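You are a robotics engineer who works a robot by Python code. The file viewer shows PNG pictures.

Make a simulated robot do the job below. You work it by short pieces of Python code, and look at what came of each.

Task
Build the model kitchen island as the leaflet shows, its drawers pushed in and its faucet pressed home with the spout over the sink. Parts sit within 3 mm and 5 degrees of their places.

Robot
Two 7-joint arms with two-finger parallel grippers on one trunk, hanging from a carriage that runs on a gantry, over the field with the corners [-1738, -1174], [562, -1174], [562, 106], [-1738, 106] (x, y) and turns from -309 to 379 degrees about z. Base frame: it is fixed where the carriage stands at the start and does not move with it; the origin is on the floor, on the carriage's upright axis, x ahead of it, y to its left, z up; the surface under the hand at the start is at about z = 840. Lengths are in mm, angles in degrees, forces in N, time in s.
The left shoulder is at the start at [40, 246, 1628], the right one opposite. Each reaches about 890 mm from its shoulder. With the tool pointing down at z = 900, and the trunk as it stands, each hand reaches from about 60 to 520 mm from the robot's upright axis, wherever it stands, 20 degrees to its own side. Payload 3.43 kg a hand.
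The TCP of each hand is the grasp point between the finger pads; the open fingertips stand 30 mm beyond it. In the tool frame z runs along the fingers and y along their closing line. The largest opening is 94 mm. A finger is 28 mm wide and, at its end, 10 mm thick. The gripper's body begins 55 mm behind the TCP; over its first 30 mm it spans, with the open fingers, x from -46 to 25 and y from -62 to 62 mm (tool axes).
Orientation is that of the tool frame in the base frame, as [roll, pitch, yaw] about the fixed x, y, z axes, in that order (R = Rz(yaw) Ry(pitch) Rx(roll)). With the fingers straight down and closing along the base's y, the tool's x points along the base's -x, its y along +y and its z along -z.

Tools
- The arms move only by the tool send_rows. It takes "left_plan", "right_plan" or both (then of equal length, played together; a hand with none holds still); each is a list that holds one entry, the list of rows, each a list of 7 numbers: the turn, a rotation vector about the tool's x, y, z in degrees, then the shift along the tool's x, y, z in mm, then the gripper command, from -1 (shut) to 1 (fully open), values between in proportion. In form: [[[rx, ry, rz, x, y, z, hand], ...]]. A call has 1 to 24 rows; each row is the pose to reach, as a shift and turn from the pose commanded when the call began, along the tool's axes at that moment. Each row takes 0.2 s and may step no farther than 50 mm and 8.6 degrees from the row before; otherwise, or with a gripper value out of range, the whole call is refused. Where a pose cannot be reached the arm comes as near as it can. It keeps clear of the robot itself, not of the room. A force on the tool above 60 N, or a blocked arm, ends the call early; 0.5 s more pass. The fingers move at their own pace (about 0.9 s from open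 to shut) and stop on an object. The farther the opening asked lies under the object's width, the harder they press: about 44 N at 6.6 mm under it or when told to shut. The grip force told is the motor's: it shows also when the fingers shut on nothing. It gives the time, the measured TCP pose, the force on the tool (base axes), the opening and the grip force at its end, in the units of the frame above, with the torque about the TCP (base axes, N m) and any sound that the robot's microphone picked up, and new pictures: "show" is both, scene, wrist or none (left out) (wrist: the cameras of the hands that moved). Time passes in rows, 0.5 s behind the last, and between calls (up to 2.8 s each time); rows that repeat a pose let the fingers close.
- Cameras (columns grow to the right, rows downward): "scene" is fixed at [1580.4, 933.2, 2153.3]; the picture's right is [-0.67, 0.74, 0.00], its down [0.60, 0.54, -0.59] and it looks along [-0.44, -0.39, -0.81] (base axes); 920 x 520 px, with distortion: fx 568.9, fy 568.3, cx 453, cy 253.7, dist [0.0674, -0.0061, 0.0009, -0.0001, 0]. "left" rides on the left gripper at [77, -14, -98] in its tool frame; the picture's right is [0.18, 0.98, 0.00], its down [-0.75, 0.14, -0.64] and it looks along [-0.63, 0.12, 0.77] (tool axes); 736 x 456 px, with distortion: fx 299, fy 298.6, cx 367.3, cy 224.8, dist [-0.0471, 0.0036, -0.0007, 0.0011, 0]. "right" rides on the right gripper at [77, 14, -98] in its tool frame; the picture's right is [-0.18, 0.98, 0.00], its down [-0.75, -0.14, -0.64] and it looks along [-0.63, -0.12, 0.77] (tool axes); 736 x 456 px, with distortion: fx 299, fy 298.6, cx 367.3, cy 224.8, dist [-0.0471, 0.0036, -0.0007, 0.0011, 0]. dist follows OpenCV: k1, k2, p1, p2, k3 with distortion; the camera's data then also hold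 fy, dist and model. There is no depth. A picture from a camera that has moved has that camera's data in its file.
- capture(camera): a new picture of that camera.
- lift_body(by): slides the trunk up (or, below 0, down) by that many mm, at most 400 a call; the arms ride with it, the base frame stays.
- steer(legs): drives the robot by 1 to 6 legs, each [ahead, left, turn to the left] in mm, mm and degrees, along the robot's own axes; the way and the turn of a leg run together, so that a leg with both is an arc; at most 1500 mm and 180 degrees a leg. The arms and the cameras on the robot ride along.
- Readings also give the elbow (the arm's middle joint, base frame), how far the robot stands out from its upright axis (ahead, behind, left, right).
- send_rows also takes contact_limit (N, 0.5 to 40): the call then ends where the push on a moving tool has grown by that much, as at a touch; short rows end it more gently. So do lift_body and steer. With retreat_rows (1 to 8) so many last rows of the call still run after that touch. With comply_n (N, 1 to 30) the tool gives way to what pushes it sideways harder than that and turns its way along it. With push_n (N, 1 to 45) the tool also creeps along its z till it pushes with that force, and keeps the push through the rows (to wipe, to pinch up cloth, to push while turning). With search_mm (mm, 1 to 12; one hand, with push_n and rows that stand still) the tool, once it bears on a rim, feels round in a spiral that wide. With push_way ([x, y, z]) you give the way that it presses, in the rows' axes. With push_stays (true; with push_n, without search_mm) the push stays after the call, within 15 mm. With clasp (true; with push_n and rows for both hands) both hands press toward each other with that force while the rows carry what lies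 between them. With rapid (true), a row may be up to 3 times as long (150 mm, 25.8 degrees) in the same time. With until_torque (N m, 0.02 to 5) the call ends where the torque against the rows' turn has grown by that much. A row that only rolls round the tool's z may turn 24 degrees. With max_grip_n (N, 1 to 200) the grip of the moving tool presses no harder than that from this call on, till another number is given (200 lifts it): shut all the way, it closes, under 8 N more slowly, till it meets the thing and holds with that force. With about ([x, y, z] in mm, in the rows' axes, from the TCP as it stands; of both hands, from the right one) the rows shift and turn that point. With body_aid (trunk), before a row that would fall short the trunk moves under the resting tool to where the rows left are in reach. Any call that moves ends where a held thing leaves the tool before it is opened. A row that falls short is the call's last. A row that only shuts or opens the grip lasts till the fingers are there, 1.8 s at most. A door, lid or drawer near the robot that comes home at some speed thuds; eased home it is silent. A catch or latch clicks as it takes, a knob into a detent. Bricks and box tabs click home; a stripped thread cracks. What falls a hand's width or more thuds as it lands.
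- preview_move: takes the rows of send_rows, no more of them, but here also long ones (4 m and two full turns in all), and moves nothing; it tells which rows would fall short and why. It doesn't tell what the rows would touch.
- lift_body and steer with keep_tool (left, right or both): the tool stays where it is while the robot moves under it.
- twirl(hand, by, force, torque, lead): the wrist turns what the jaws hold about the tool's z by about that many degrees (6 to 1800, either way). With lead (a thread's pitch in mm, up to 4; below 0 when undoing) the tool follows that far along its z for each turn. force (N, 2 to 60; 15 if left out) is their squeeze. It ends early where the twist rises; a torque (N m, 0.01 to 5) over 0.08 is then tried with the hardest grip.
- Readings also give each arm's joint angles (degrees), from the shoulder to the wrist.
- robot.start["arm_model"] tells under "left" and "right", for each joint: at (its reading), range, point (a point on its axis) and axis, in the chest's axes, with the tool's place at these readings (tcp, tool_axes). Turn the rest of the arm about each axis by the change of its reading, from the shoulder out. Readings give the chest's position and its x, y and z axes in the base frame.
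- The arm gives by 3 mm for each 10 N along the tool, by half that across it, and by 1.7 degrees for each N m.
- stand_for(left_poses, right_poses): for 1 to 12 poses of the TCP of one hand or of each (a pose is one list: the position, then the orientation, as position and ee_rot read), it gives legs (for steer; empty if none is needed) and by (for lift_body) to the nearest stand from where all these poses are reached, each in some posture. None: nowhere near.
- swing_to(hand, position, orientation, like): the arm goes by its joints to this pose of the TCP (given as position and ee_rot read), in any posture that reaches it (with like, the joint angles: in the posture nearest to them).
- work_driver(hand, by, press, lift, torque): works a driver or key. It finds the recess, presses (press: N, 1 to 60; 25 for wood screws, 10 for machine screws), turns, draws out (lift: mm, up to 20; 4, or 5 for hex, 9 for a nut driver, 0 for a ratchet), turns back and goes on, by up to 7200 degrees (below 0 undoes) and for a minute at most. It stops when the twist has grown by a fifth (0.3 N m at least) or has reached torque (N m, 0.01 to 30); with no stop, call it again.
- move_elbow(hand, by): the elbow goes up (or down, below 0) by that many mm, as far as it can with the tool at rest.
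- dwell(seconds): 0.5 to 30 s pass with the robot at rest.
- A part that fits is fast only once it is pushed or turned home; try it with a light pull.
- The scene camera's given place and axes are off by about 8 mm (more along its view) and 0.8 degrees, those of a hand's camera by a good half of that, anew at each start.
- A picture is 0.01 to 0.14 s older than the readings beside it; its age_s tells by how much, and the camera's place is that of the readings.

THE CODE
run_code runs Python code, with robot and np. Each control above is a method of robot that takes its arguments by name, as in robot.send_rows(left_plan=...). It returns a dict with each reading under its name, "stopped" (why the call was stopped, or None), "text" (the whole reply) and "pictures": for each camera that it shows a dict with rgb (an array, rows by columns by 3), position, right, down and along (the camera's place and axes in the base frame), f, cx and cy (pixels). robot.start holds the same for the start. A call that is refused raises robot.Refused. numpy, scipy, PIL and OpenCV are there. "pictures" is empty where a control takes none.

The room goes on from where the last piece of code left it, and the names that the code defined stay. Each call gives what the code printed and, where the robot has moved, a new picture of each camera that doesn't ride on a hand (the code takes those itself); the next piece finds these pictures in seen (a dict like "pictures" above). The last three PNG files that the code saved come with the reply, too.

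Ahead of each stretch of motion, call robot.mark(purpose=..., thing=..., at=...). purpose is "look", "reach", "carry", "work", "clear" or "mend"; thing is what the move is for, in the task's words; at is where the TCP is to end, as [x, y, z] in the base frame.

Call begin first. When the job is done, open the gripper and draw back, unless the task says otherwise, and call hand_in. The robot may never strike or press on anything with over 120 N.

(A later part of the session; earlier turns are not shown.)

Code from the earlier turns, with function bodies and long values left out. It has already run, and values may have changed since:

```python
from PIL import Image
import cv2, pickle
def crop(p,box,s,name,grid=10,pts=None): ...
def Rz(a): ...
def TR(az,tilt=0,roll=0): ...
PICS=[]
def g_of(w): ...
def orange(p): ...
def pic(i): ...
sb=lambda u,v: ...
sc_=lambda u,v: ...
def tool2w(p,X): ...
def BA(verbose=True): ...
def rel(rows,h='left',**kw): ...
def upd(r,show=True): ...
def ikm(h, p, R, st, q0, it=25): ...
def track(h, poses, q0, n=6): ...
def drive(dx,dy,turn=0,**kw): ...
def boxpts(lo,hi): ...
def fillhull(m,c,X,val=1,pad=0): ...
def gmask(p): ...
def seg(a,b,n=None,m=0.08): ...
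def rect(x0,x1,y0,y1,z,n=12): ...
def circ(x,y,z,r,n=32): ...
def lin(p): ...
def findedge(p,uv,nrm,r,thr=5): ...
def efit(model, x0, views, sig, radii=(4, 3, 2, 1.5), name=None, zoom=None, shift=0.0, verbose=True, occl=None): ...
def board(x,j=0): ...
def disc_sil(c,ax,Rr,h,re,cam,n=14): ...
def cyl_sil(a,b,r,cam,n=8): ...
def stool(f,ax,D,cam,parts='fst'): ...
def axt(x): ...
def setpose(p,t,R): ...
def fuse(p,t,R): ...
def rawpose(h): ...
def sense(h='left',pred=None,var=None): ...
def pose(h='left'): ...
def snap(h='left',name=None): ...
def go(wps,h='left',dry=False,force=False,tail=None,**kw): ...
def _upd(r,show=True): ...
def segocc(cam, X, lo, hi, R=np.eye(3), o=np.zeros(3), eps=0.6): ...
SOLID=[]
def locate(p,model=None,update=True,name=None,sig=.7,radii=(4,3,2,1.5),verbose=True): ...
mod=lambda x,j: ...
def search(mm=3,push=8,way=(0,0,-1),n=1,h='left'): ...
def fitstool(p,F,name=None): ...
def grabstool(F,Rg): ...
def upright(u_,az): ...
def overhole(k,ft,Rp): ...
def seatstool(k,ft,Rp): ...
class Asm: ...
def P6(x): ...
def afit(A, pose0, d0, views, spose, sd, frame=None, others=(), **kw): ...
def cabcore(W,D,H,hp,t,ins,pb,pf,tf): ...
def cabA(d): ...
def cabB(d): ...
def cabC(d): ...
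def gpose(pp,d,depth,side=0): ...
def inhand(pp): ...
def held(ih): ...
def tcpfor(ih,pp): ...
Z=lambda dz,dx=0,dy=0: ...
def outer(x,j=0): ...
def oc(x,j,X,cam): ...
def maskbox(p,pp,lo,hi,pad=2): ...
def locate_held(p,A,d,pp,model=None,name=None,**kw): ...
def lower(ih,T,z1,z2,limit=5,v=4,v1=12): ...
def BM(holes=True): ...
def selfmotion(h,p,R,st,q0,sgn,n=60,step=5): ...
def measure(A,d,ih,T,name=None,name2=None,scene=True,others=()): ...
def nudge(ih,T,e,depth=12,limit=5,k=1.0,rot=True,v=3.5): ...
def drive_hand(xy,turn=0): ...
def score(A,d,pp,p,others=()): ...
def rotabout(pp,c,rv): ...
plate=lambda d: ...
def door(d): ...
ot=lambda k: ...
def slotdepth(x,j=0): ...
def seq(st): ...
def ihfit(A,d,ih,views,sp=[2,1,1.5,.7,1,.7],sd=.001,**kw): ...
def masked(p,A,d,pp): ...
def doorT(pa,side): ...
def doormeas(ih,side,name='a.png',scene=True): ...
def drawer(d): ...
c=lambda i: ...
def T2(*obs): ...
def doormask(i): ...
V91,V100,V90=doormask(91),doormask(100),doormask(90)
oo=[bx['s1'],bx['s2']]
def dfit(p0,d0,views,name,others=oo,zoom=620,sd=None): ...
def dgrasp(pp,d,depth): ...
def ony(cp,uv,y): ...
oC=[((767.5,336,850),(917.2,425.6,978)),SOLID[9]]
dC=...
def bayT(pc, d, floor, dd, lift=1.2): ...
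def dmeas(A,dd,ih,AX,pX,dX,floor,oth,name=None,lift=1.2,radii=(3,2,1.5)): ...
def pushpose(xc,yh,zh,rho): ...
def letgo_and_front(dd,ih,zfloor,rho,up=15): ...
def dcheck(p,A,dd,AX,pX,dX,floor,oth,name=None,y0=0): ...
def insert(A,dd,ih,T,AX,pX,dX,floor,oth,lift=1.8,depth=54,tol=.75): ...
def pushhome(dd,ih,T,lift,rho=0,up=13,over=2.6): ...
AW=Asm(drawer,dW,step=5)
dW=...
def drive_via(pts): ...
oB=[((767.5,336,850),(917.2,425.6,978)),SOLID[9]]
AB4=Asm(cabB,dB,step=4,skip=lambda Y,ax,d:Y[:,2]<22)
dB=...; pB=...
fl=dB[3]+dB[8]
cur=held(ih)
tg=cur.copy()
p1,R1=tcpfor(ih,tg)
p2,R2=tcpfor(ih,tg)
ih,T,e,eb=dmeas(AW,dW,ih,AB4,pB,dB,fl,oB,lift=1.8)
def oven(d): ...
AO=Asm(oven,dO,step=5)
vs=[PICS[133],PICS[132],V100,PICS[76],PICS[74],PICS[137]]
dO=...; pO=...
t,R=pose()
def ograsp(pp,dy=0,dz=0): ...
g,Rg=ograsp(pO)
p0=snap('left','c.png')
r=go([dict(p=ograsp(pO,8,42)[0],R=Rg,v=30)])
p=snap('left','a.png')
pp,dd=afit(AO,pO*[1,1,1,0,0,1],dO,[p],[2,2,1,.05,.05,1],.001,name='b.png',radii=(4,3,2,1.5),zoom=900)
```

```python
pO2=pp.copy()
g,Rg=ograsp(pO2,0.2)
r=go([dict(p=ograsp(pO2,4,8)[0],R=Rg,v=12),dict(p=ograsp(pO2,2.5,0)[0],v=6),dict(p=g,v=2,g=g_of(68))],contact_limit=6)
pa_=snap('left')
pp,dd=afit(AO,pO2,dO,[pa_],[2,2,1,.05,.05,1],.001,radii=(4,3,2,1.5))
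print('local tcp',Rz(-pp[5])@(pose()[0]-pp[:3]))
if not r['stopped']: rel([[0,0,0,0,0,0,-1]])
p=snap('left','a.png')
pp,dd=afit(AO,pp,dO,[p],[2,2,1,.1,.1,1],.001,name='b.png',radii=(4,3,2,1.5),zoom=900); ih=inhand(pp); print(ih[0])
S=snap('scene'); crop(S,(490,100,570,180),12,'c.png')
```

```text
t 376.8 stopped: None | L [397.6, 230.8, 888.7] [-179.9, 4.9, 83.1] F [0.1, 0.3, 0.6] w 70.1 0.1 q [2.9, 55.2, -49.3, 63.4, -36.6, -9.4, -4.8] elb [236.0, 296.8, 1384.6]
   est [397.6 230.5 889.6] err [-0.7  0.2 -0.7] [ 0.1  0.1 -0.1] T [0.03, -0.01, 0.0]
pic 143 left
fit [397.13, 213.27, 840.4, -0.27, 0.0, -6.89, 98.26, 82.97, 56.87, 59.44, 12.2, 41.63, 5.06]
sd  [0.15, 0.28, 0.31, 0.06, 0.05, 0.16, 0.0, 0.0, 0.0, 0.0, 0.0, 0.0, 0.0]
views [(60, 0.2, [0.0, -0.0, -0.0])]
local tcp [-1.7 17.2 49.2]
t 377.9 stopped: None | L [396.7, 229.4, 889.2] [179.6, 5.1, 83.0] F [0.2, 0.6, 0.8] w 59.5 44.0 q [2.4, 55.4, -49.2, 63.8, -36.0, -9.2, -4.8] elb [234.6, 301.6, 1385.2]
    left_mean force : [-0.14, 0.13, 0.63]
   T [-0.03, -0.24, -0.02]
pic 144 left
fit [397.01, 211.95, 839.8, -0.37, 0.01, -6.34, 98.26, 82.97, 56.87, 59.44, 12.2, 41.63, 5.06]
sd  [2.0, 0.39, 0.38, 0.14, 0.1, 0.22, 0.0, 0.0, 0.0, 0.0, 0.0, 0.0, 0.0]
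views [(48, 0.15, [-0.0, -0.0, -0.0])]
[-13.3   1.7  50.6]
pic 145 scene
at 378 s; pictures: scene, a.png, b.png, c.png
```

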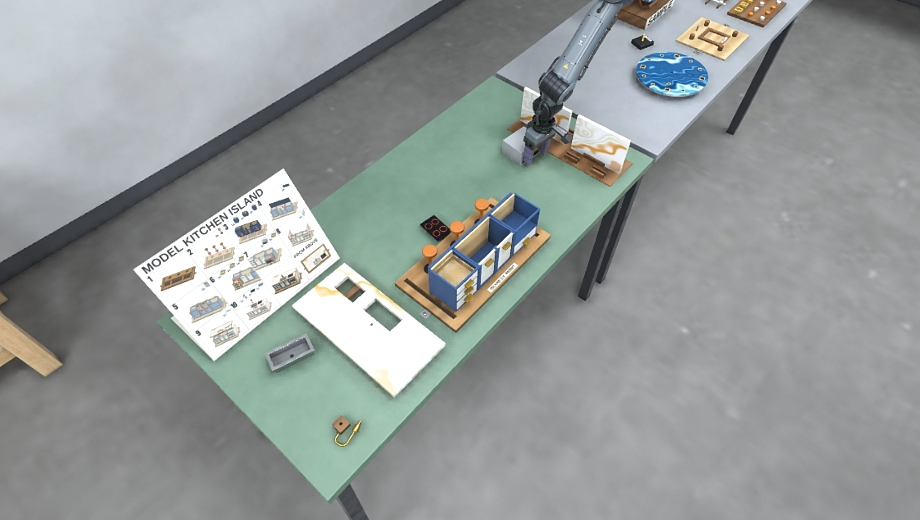

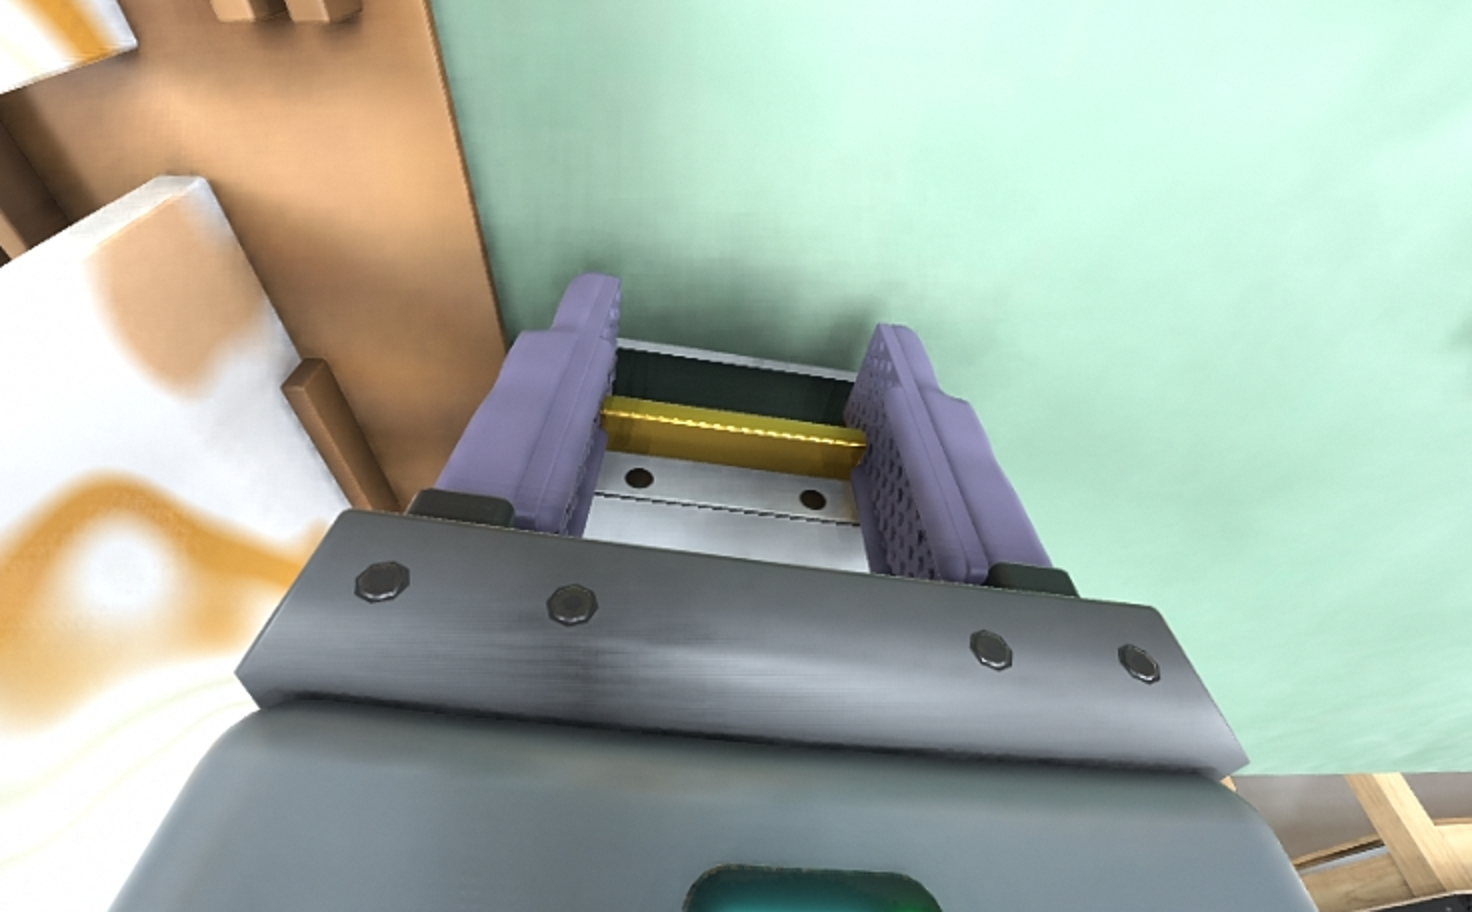

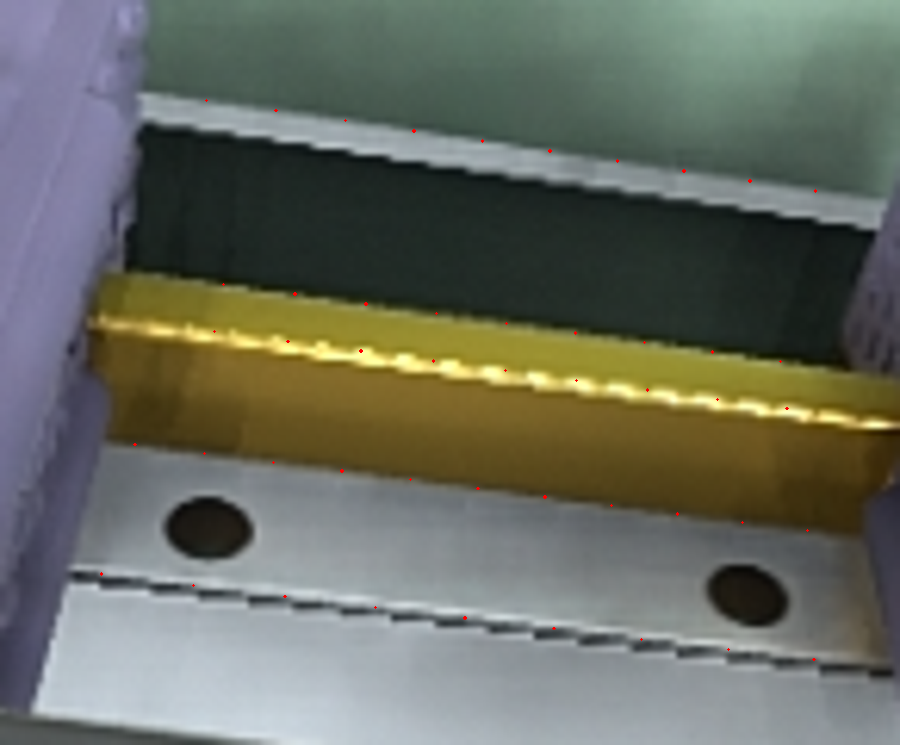

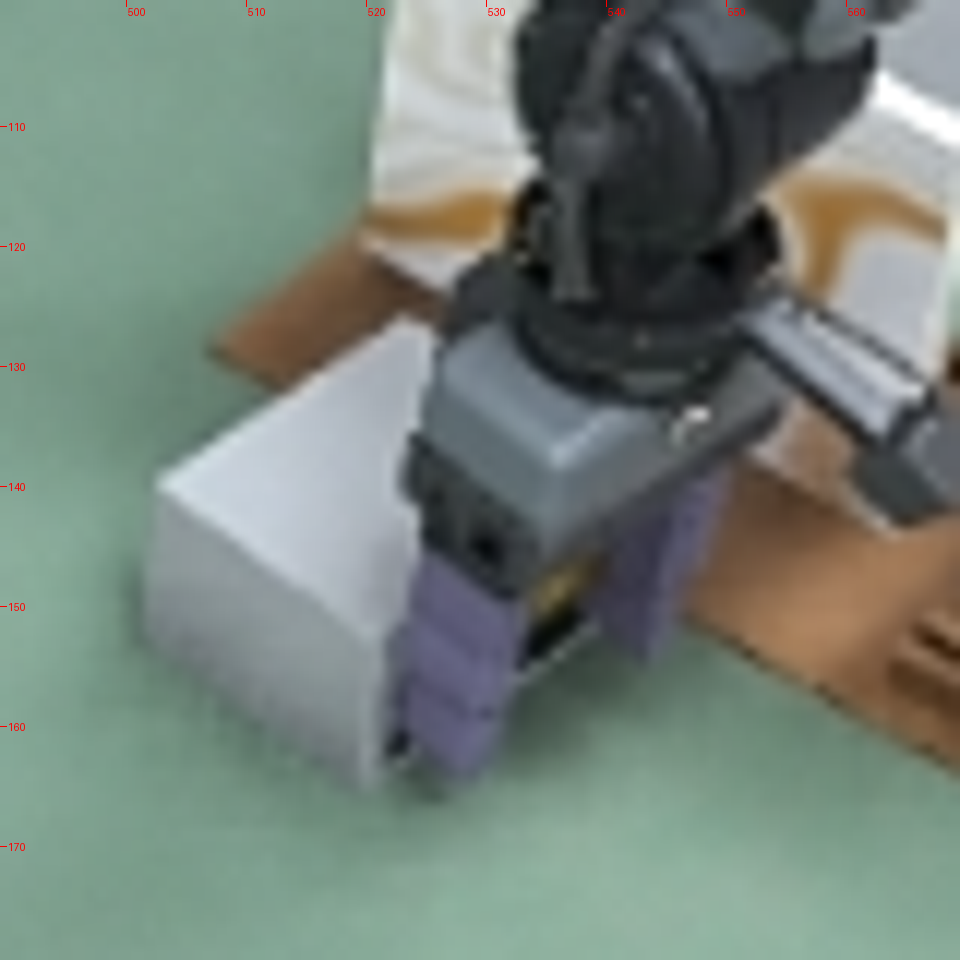

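```python
ih=(ih[0]*[1,0,1],ih[1]); ihO0=ih
robot.mark(purpose='carry',thing='oven',at=[711,441,963])
t,R=pose()
r=go([dict(p=t+[0,0,8],v=4),dict(p=t+[0,4,30],v=10)])
p=snap('left','a.png'); S=snap('scene'); crop(S,(490,95,570,175),12,'c.png')
t,R=pose()
oth=[(t+[-65,-45,45],t+[65,100,260]),(t+[-50,-18,-30],t+[50,18,50])]
ih2,_=ihfit(AO,dO,ih,[p,S],sp=[.3,1,1,3,1,.5],radii=(4,3,2,1.5),others=oth,name='b.png',shift=.3); print(ih2[0],held(ih2),held(ih))
```

```text
t 379.6 stopped: None | L [398.7, 233.4, 919.8] [-180.0, 5.2, 83.1] F [0.4, 0.1, -2.0] w 59.5 44.2 q [0.3, 60.5, -47.4, 71.5, -38.0, -10.2, -0.9] elb [234.2, 318.6, 1408.4]
   est [397.9 233.4 919.4] err [ 0.7 -0.5  0.3] [0.  0.3 0.1] T [0.13, -0.02, 0.0]
pic 146 left
pic 147 scene
fit [395.76, 215.23, 870.37, -3.19, 1.59, -3.27, 98.26, 82.97, 56.87, 59.44, 12.2, 41.63, 5.06]
sd  [0.29, 0.65, 0.78, 1.55, 0.59, 1.29, 0.0, 0.0, 0.0, 0.0, 0.0, 0.0, 0.0]
views [(0, None, [0.0, 0.0, -0.0]), (62, 0.15, [0.0, -0.0, 0.0])]
[-13.8   0.1  50.4] [395.8 215.2 870.4  -3.2   1.6  -3.3] [395.7 215.7 870.1  -0.4   0.3  -6.3]
at 380 s; pictures: scene, a.png, c.png, b.png
```

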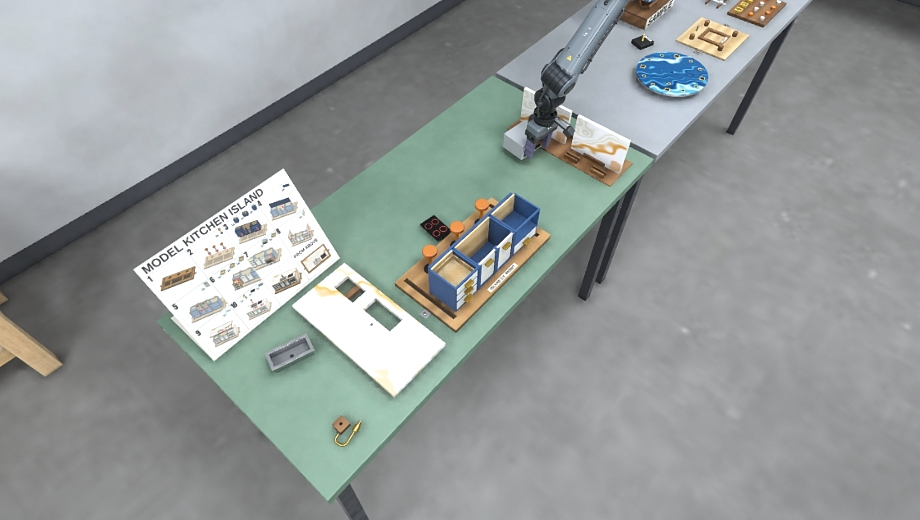

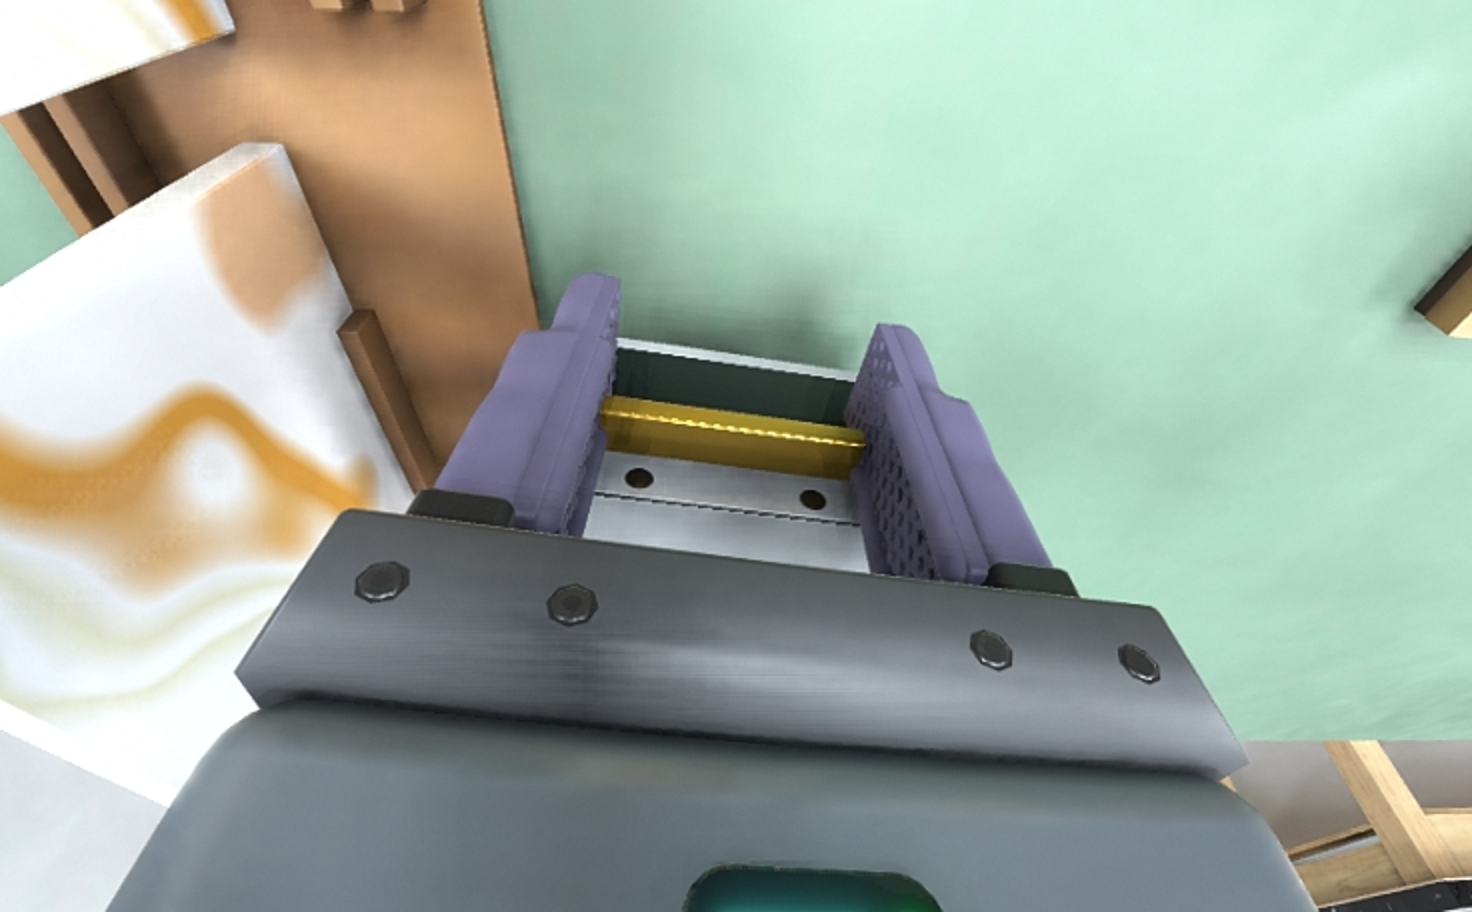

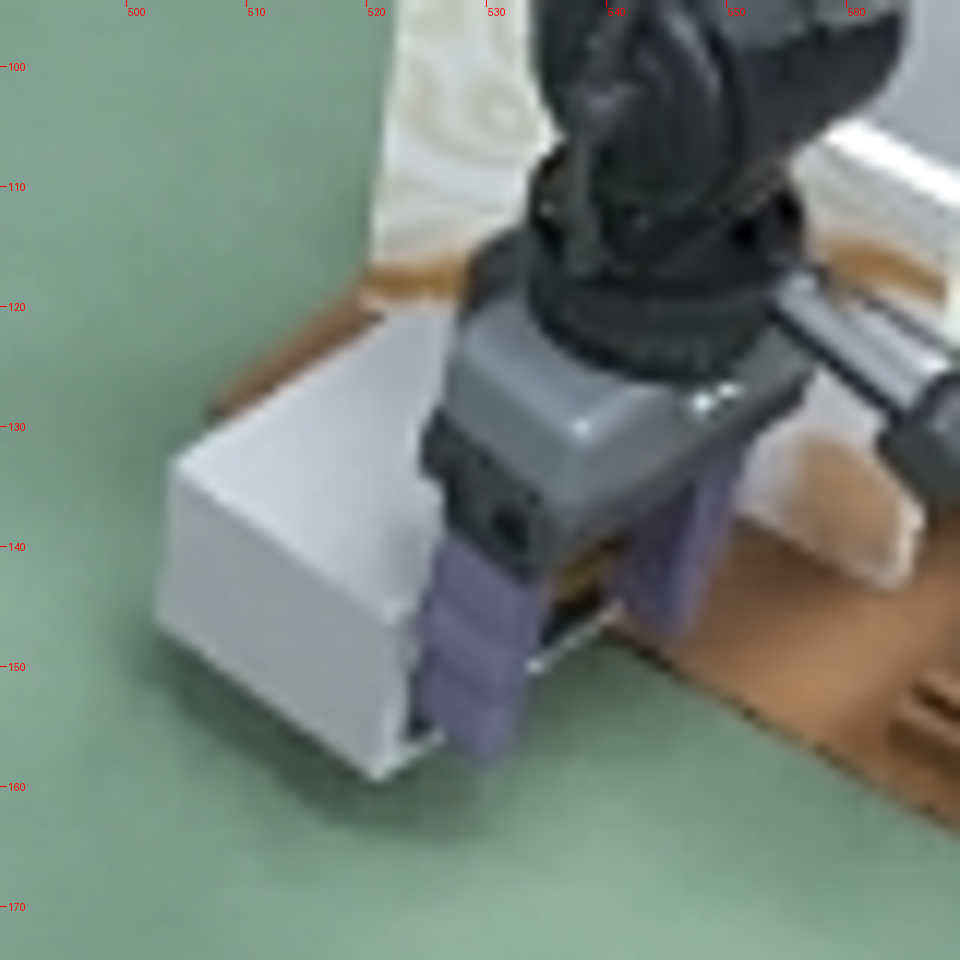

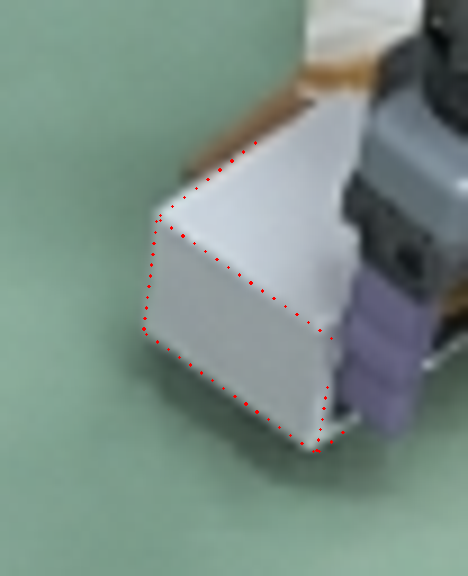

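```python
ih1,_=ihfit(AO,dO,ih,[PICS[144]],sp=[.01,.3,.3,.5,.1,.3],radii=(2,1.5))
ih2,_=ihfit(AO,dO,ih,[PICS[146]],sp=[.01,.3,.3,.5,.1,.3],radii=(2,1.5)); print(held(ih1),held(ih2))
t,R=pose()
r=go([dict(p=[t[0]+15,t[1]+75,968],R=TR(90,-5),v=30)])
drive_via([(560,556),(711,556)])
p=snap('left','a.png'); S=snap('scene'); crop(S,(495,190,590,285),11,'c.png')
```

```text
fit [395.33, 212.11, 839.92, -0.53, 0.02, -6.27, 98.26, 82.97, 56.87, 59.44, 12.2, 41.63, 5.06]
sd  [0.01, 0.18, 0.23, 0.16, 0.1, 0.18, 0.0, 0.0, 0.0, 0.0, 0.0, 0.0, 0.0]
views [(46, 0.16, [-0.0, -0.0, 0.0])]
fit [395.74, 215.77, 870.22, -0.37, 0.34, -6.2, 98.26, 82.97, 56.87, 59.44, 12.2, 41.63, 5.06]
sd  [0.01, 0.18, 0.23, 0.16, 0.1, 0.18, 0.0, 0.0, 0.0, 0.0, 0.0, 0.0, 0.0]
views [(46, 0.17, [0.0, 0.0, 0.0])]
[395.7 215.7 870.3  -0.6   0.3  -6.2] [395.7 215.8 870.2  -0.4   0.3  -6.2]
t 380.9 stopped: None | L [411.5, 306.4, 967.2] [179.9, 5.0, 90.1] F [0.5, -0.4, -1.8] w 59.5 43.7 q [-4.3, 69.6, -43.2, 72.5, -38.8, -2.1, 5.6] elb [234.1, 345.4, 1455.2]
   est [411.8 307.  967.8] err [-1.  -1.3 -0.2] [-0.  -0.1  0.1] T [0.11, 0.01, -0.02]
end stand [301.7  84.6]
t 384.1 stopped: None | L [704.4, 557.4, 969.2] [179.9, 5.0, 90.1] F [0.2, 0.5, -1.8] w 59.5 43.8 q [-4.3, 69.6, -43.2, 72.6, -38.8, -2.2, 5.6] elb [524.2, 596.2, 1453.7]
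   stand [ 296.6   86.6  -18.8 1595.2]
pic 148 left
pic 149 scene
at 384 s; pictures: scene, a.png, c.png
```

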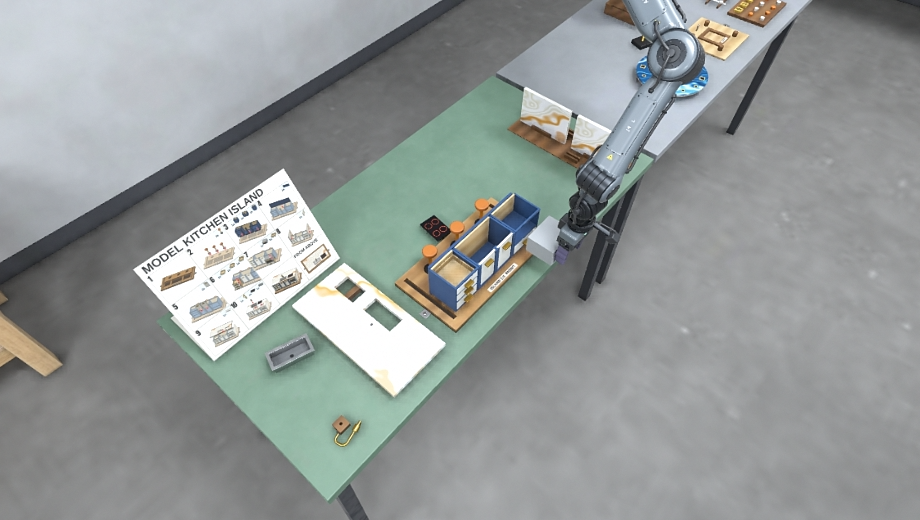

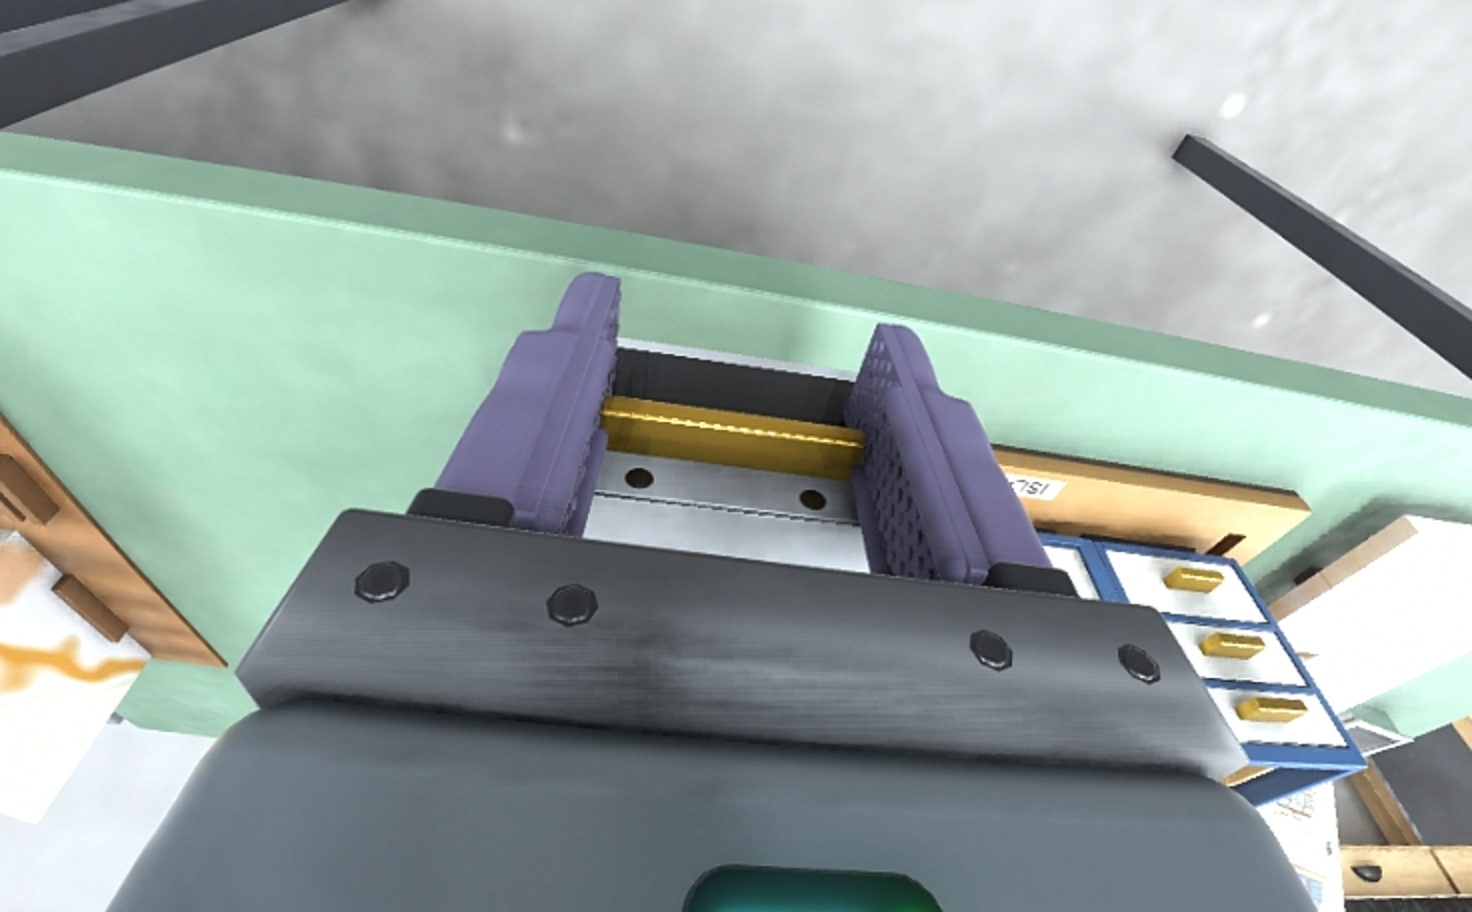

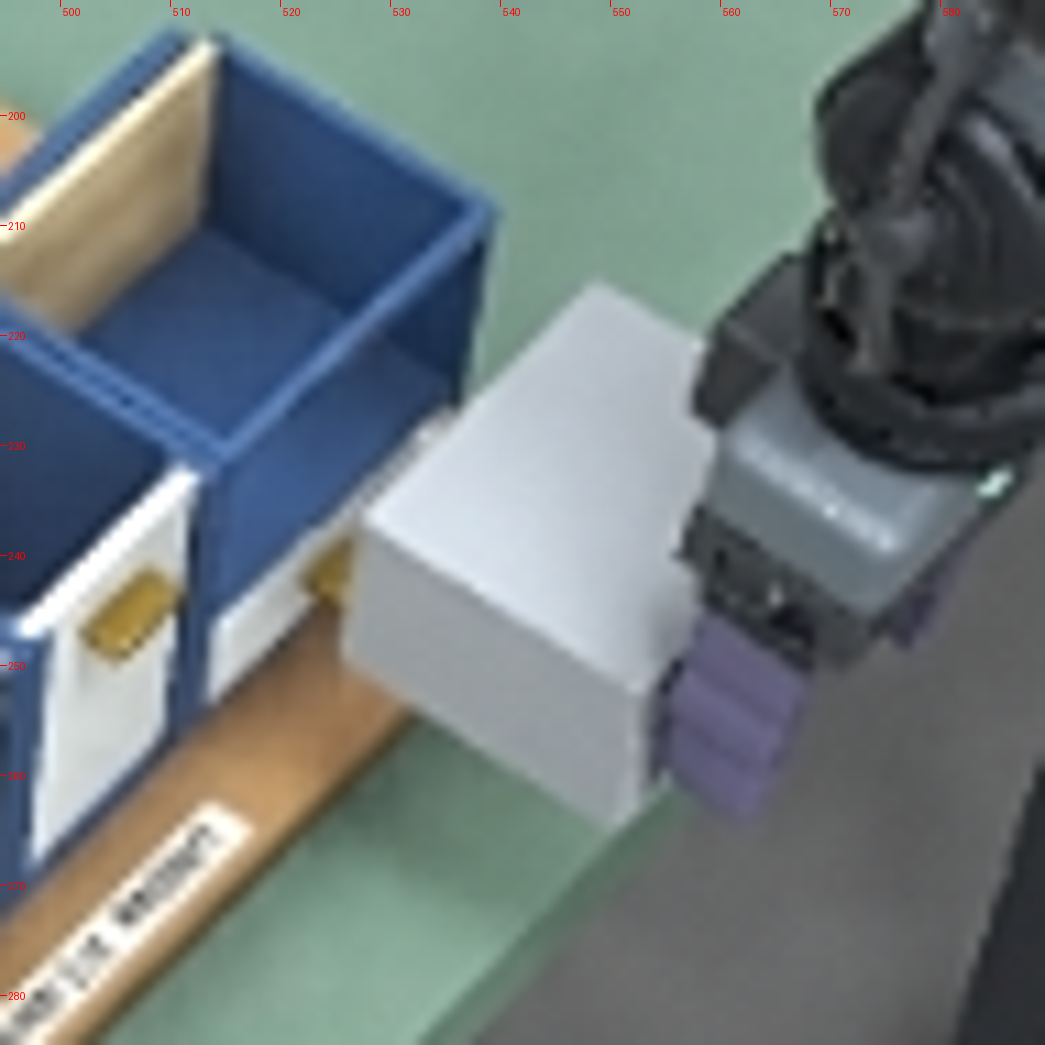

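```python
ih=ih2
pB=np.array([711.5,380.6,846.5,0,0,-.45]); pC=np.array([963.1,380.5,846.5,0,0,0])
TO=bayT(pB,dB,dB[11],dO,1.5); print(TO)
p1,R1=tcpfor(ih,TO+Z(0,0,12)); p2,R2=tcpfor(ih,TO+Z(0,0,3.5))
r=go([dict(p=p1,R=R1,v=14),dict(p=p2,v=6)])
def ovenmeas(name='a.png'):
    p=snap('left'); t,R=pose()
    ihn,_=ihfit(AO,dO,ih,[p],sp=[.01,.3,.3,.5,.1,.3],radii=(2,1.5),verbose=False); print('in-hand change',(held(ihn)-held(ih)).round(2).tolist())
    S=snap('scene'); h=held(ih)
    oth=[(t+[-66,-55,45],t+[66,100,300]),(t+[-50,-18,-30],t+[50,18,50])]
    ob=(h[:3]+[-50,-84,0],h[:3]+[50,0,57])
    pb,_=afit(AB4,pB,dB,[S],[1.5,1.5,.05,.02,.02,.05],.001,others=oth+[ob,((660,400,873),(763,426,908)),SOLID[6],SOLID[9]],radii=(1.5,1.2),verbose=False,name='b.png',zoom=700)
    po,_=afit(AO,h,dO,[S],[1.5,1.5,.05,.02,.02,.05],.001,others=oth+[((657,421,971),(766,426,979)),((761.5,336,850),(920,426,979))],radii=(1.5,1.2),verbose=False,name=name,zoom=700)
    print('hand est',(h-TO).round(2).tolist()); print('scene cab',(pb-pB).round(2).tolist(),'scene oven',(po-TO).round(2).tolist(),'rel',((po-TO)-(pb-pB))[:2].round(2).tolist())
    crop(S,(500,195,580,275),12,'c.png')
ovenmeas()
```

```text
[712.5 508.4 913.5   0.    0.   -0.5]
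t 386.1 stopped: None | L [712.8, 529.0, 961.6] [179.4, 4.9, 89.0] F [-0.8, -0.1, -1.8] w 59.5 43.9 q [-2.1, 67.4, -43.6, 73.9, -39.9, -5.8, 5.5] elb [528.1, 590.9, 1443.9]
   est [712.6 529.2 961.9] err [ 0.  -0.1 -0.9] [-0.1 -0.2  0.2] T [0.13, 0.01, 0.0]
pic 150 left
in-hand change [0.0, 0.08, 0.04, 0.05, 0.0, 0.01]
pic 151 scene
hand est [0.25, 3.37, -0.83, -0.09, -0.19, 0.21]
scene cab [0.23, 0.09, -0.0, -0.0, -0.0, 0.03] scene oven [2.04, 3.86, -0.83, -0.09, -0.19, 0.22] rel [1.81, 3.77]
at 386 s; pictures: scene, b.png, a.png, c.png
```

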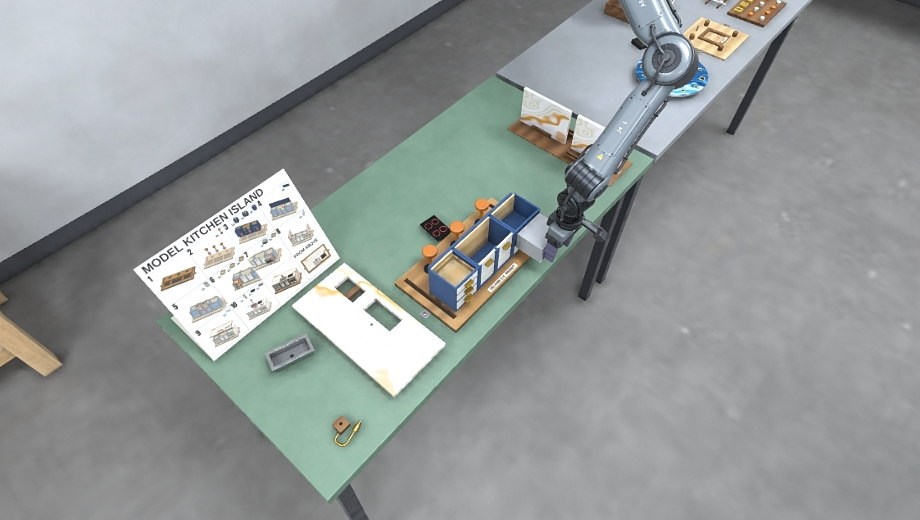

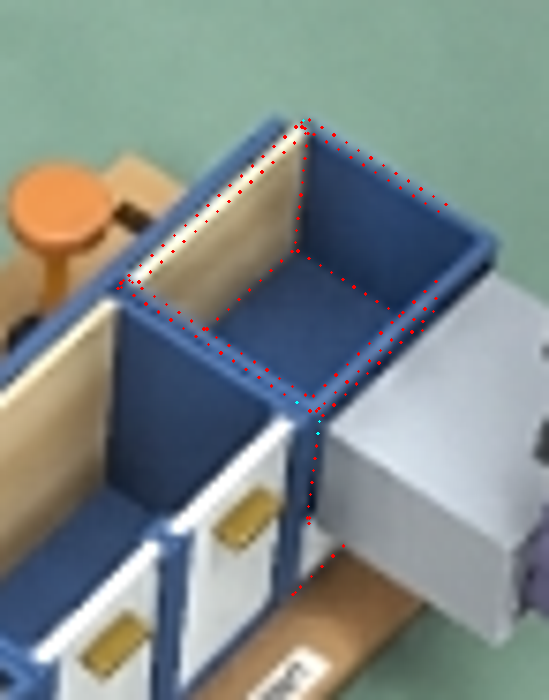

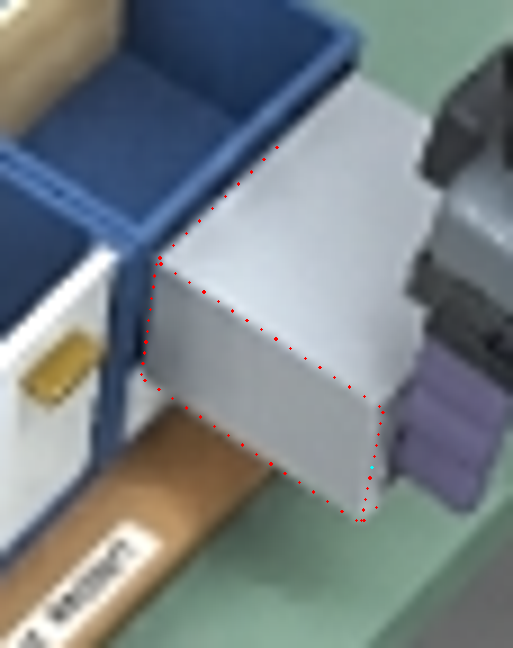

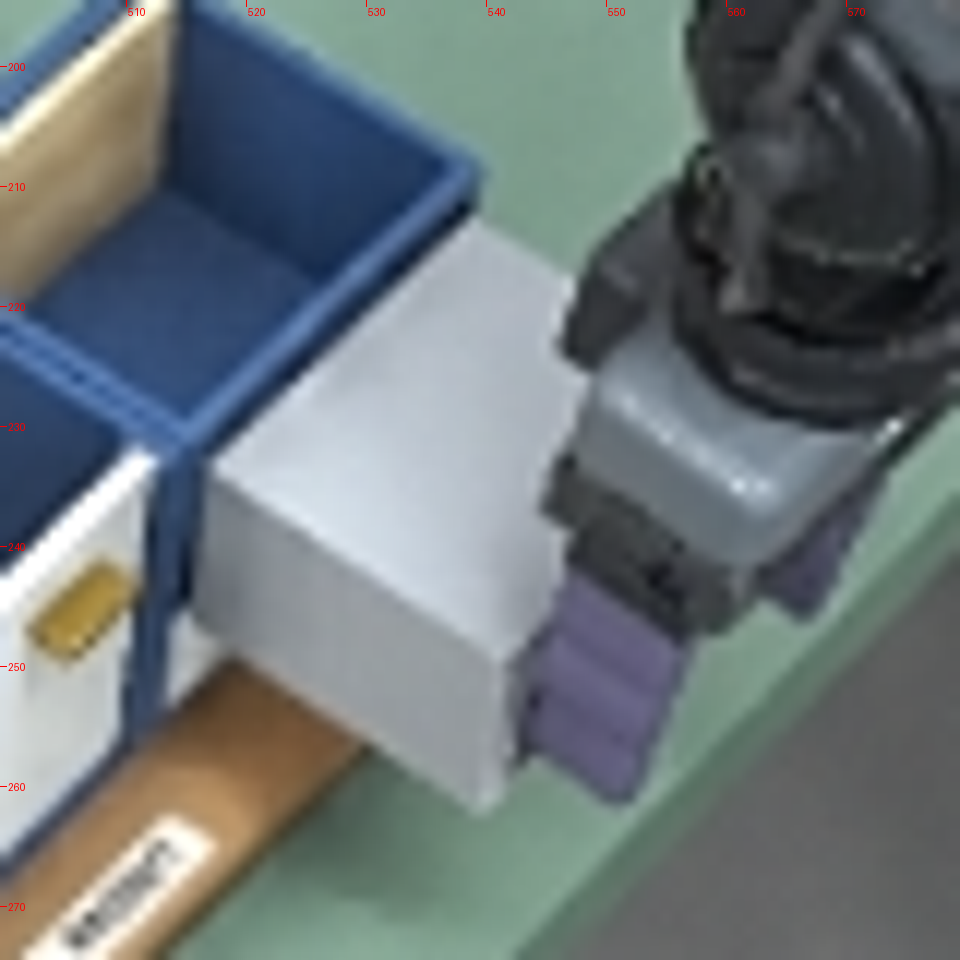

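```python
def smask(S,polys):
    q=dict(S); m=np.zeros(S['rgb'].shape[:2],np.uint8)
    for pl in polys: cv2.fillPoly(m,[np.array(pl,np.int32)],1)
    q['mask']=m; return q
S=PICS[151]; h=held(ih)
Sm=smask(S,[[(546,214),(544,232),(543,240),(540,250),(541,262),(580,270),(600,190),(552,190)]])
for sdw in (.001,2):
    po,dd=afit(AO,h,dO,[Sm],[1.5,1.5,.05,.02,.02,.05],[sdw,sdw,sdw/10,.001,.001,.001,.001],radii=(1.5,1.2),verbose=False,name='a.png',zoom=700); print((po-TO).round(2).tolist(),dd[:3])
po,dd=afit(AO,h,dO,[Sm],[1.5,1.5,.05,.02,.02,1],.001,radii=(1.5,1.2),verbose=False); print('yaw free',(po-TO).round(2).tolist())
# bias check on the table
po,dd=afit(AO,pO,dO,[PICS[137]],[1.5,1.5,.05,.02,.02,.05],[2,2,.2,.001,.001,.001,.001],radii=(1.5,1.2),verbose=False); print('table',(po-pO).round(2).tolist(),dd[:3])
# hand position from the cabinet with drawers and the board
p=PICS[150]; q=dict(p); x=locate(q,BM(False),update=False,name='b.png')
pc,_=afit(Asm(cabC,dC,step=3),pC,dC,[p],[1.5,1.5,1.5,.03,.03,.05],.001,others=oC+[((924,400,875),(1002,424.5,970))],radii=(2,1.5),name='c.png',zoom=600); print(pc-pC)
```

```text
[2.05, 3.6, -0.83, -0.09, -0.19, 0.22] [98.3 83.  56.9]
[2.07, 4.56, -0.84, -0.09, -0.19, 0.22] [98.1 84.  56.8]
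yaw free [1.47, 3.54, -0.83, -0.09, -0.19, 0.89]
table [0.56, -0.02, -0.0, -0.0, 0.0, -0.01] [98.2 82.2 56.8]
fit [-0.07, -0.03, -0.16, 0.0, 0.0, -0.01]
sd  [0.61, 0.39, 0.45, 0.06, 0.05, 0.05]
views [(19, 0.05, [-0.0, -0.0, -0.0])]
fit [962.8, 380.29, 846.85, -0.02, 0.01, -0.0, 89.26, 89.62, 132.3, 22.81, 4.58, 7.9, 7.8, 11.9, 4.23, 4.94, 7.1, 67.44, 3.44, 100.47]
sd  [0.41, 0.26, 0.15, 0.04, 0.03, 0.05, 0.0, 0.0, 0.0, 0.0, 0.0, 0.0, 0.0, 0.0, 0.0, 0.0, 0.0, 0.0, 0.0, 0.0]
views [(261, 0.56, [-0.0, -0.0, 0.0])]
[-0.3 -0.2  0.4 -0.   0.  -0. ]
at 386 s; pictures: a.png, b.png, c.png
```

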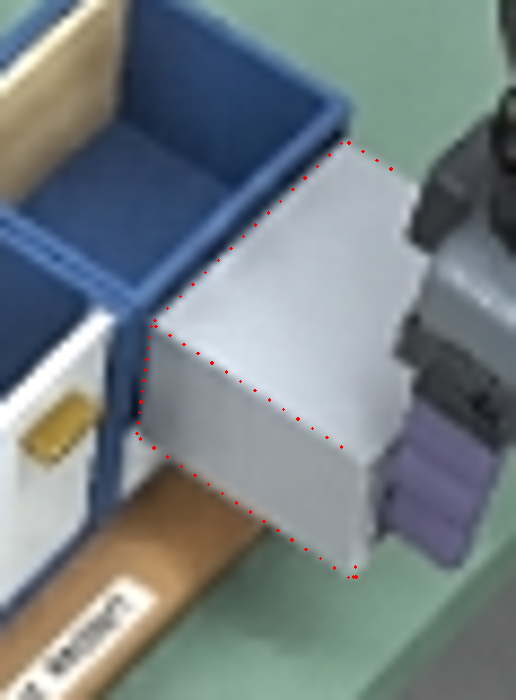

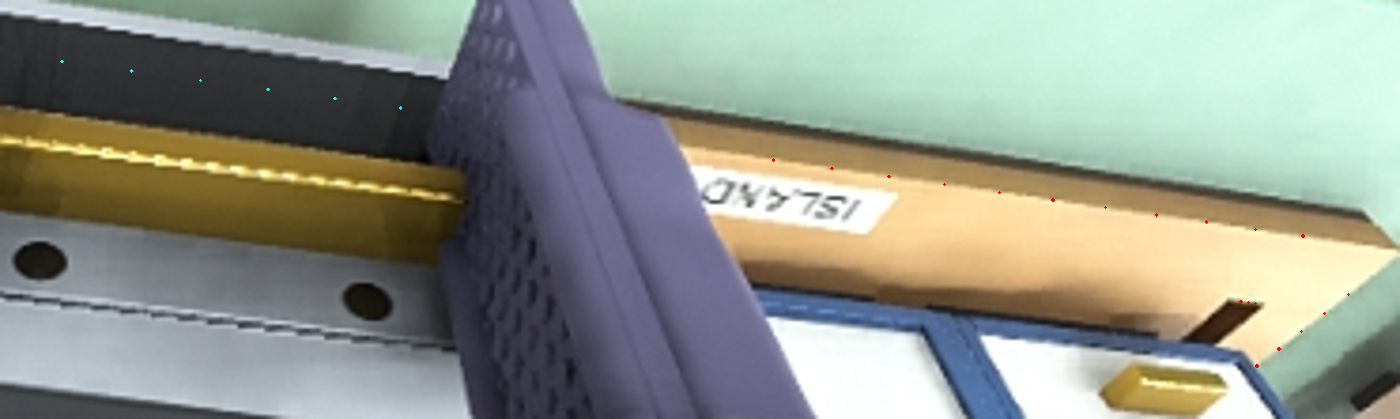

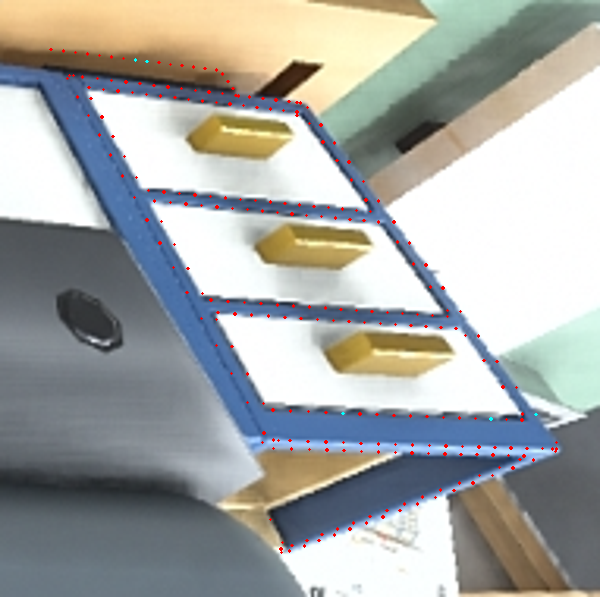

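```python
cur=held(ih); tg=cur.copy(); tg[:3]+=[-1.1,-.3,1.3]; p0,R1=tcpfor(ih,tg); tg[1]=TO[1]-10
p1,R1=tcpfor(ih,tg)
r=go([dict(p=p0,R=R1,n=1.5),dict(p=p1,v=2,sm=1)],contact_limit=3)
print((held(ih)-TO).round(2)); S=snap('scene'); crop(S,(500,195,580,275),12,'c.png')
```

```text
t 388.0 stopped: None | L [711.5, 515.7, 963.5] [179.4, 4.9, 89.0] F [0.3, 0.4, -1.4] w 59.5 44.5 q [-2.2, 67.4, -43.4, 76.1, -40.2, -7.6, 6.9] elb [528.1, 590.9, 1443.9]
   est [711.7 516.  963.4] err [0.2 0.1 0.2] [-0.   0.   0.1] T [0.11, -0.04, -0.01]
[-0.7 -9.9  0.7 -0.1 -0.1  0.3]
pic 152 scene
at 388 s; pictures: scene, c.png
```

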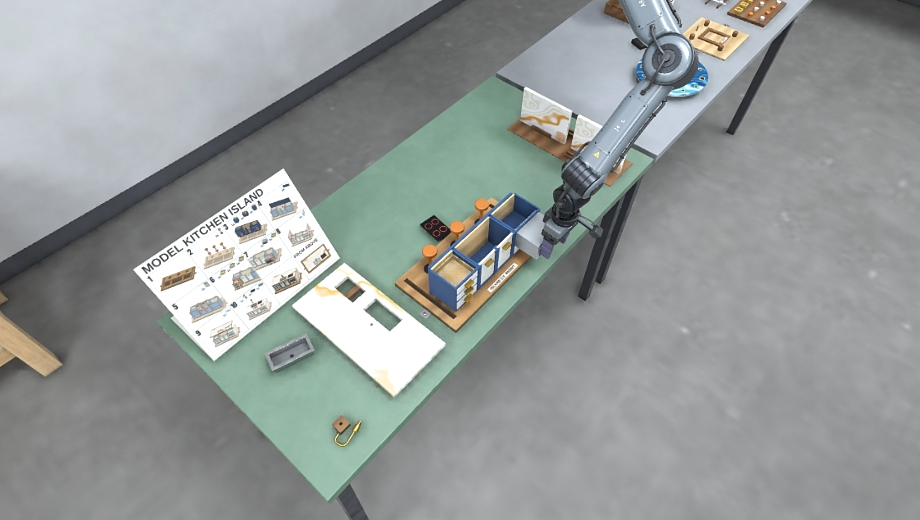

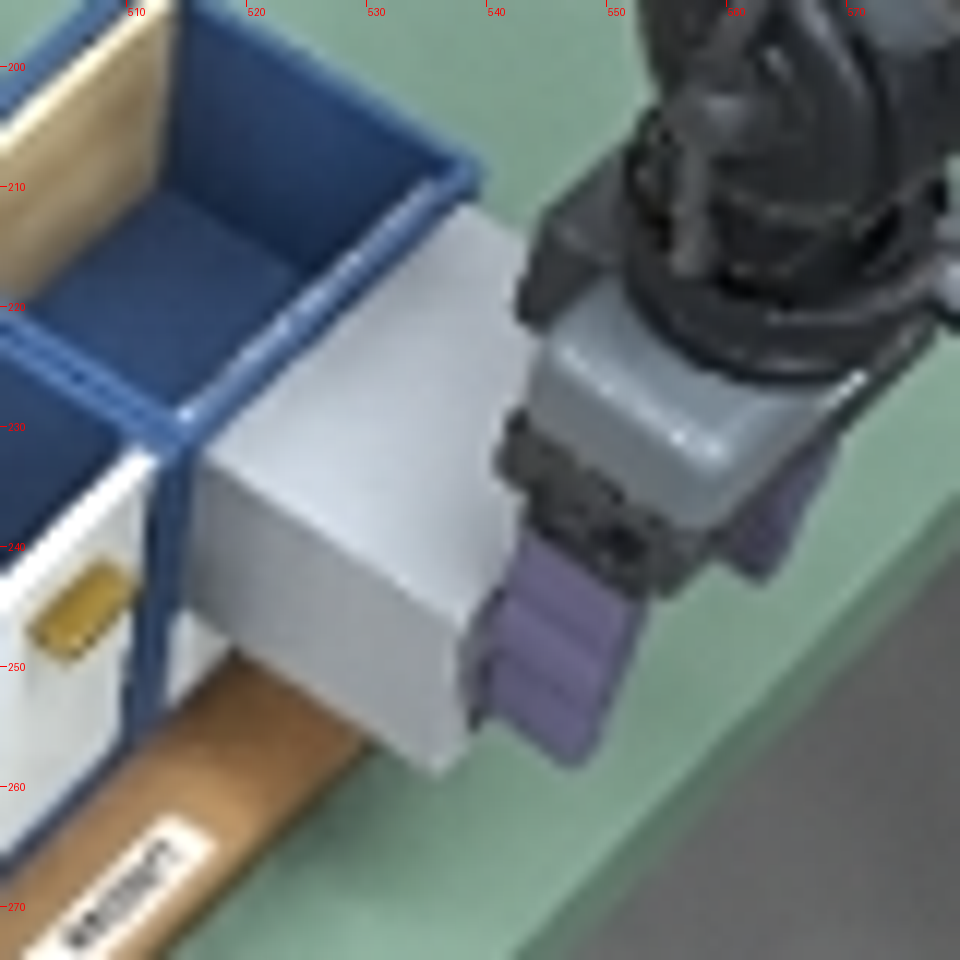

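```python
cur=held(ih); tg=cur.copy(); tg[0]-=.3; tg[2]-=.3; tg[1]=TO[1]-74; p1,R1=tcpfor(ih,tg); tg[1]=TO[1]-84.2; p2,R2=tcpfor(ih,tg)
r=go([dict(p=p1,R=R1,v=5),dict(p=p2,v=2.5)],contact_limit=3.5)
print((held(ih)-TO).round(2)); S=snap('scene'); crop(S,(500,185,580,265),12,'c.png'); p=snap('left','a.png')
```

```text
t 392.1 stopped: None | L [711.5, 441.0, 963.4] [179.5, 5.0, 89.0] F [0.5, 0.6, -1.0] w 59.5 43.8 q [0.5, 63.3, -43.5, 82.8, -43.1, -16.9, 11.9] elb [531.7, 577.4, 1421.7]
   est [711.6 441.5 963.4] err [ 0.3 -0.2  0.3] [-0.1  0.  -0.1] T [0.07, 0.08, 0.0]
[ -0.8 -84.5   0.7  -0.2  -0.1   0.2]
pic 153 scene
pic 154 left
at 392 s; pictures: scene, c.png, a.png
```

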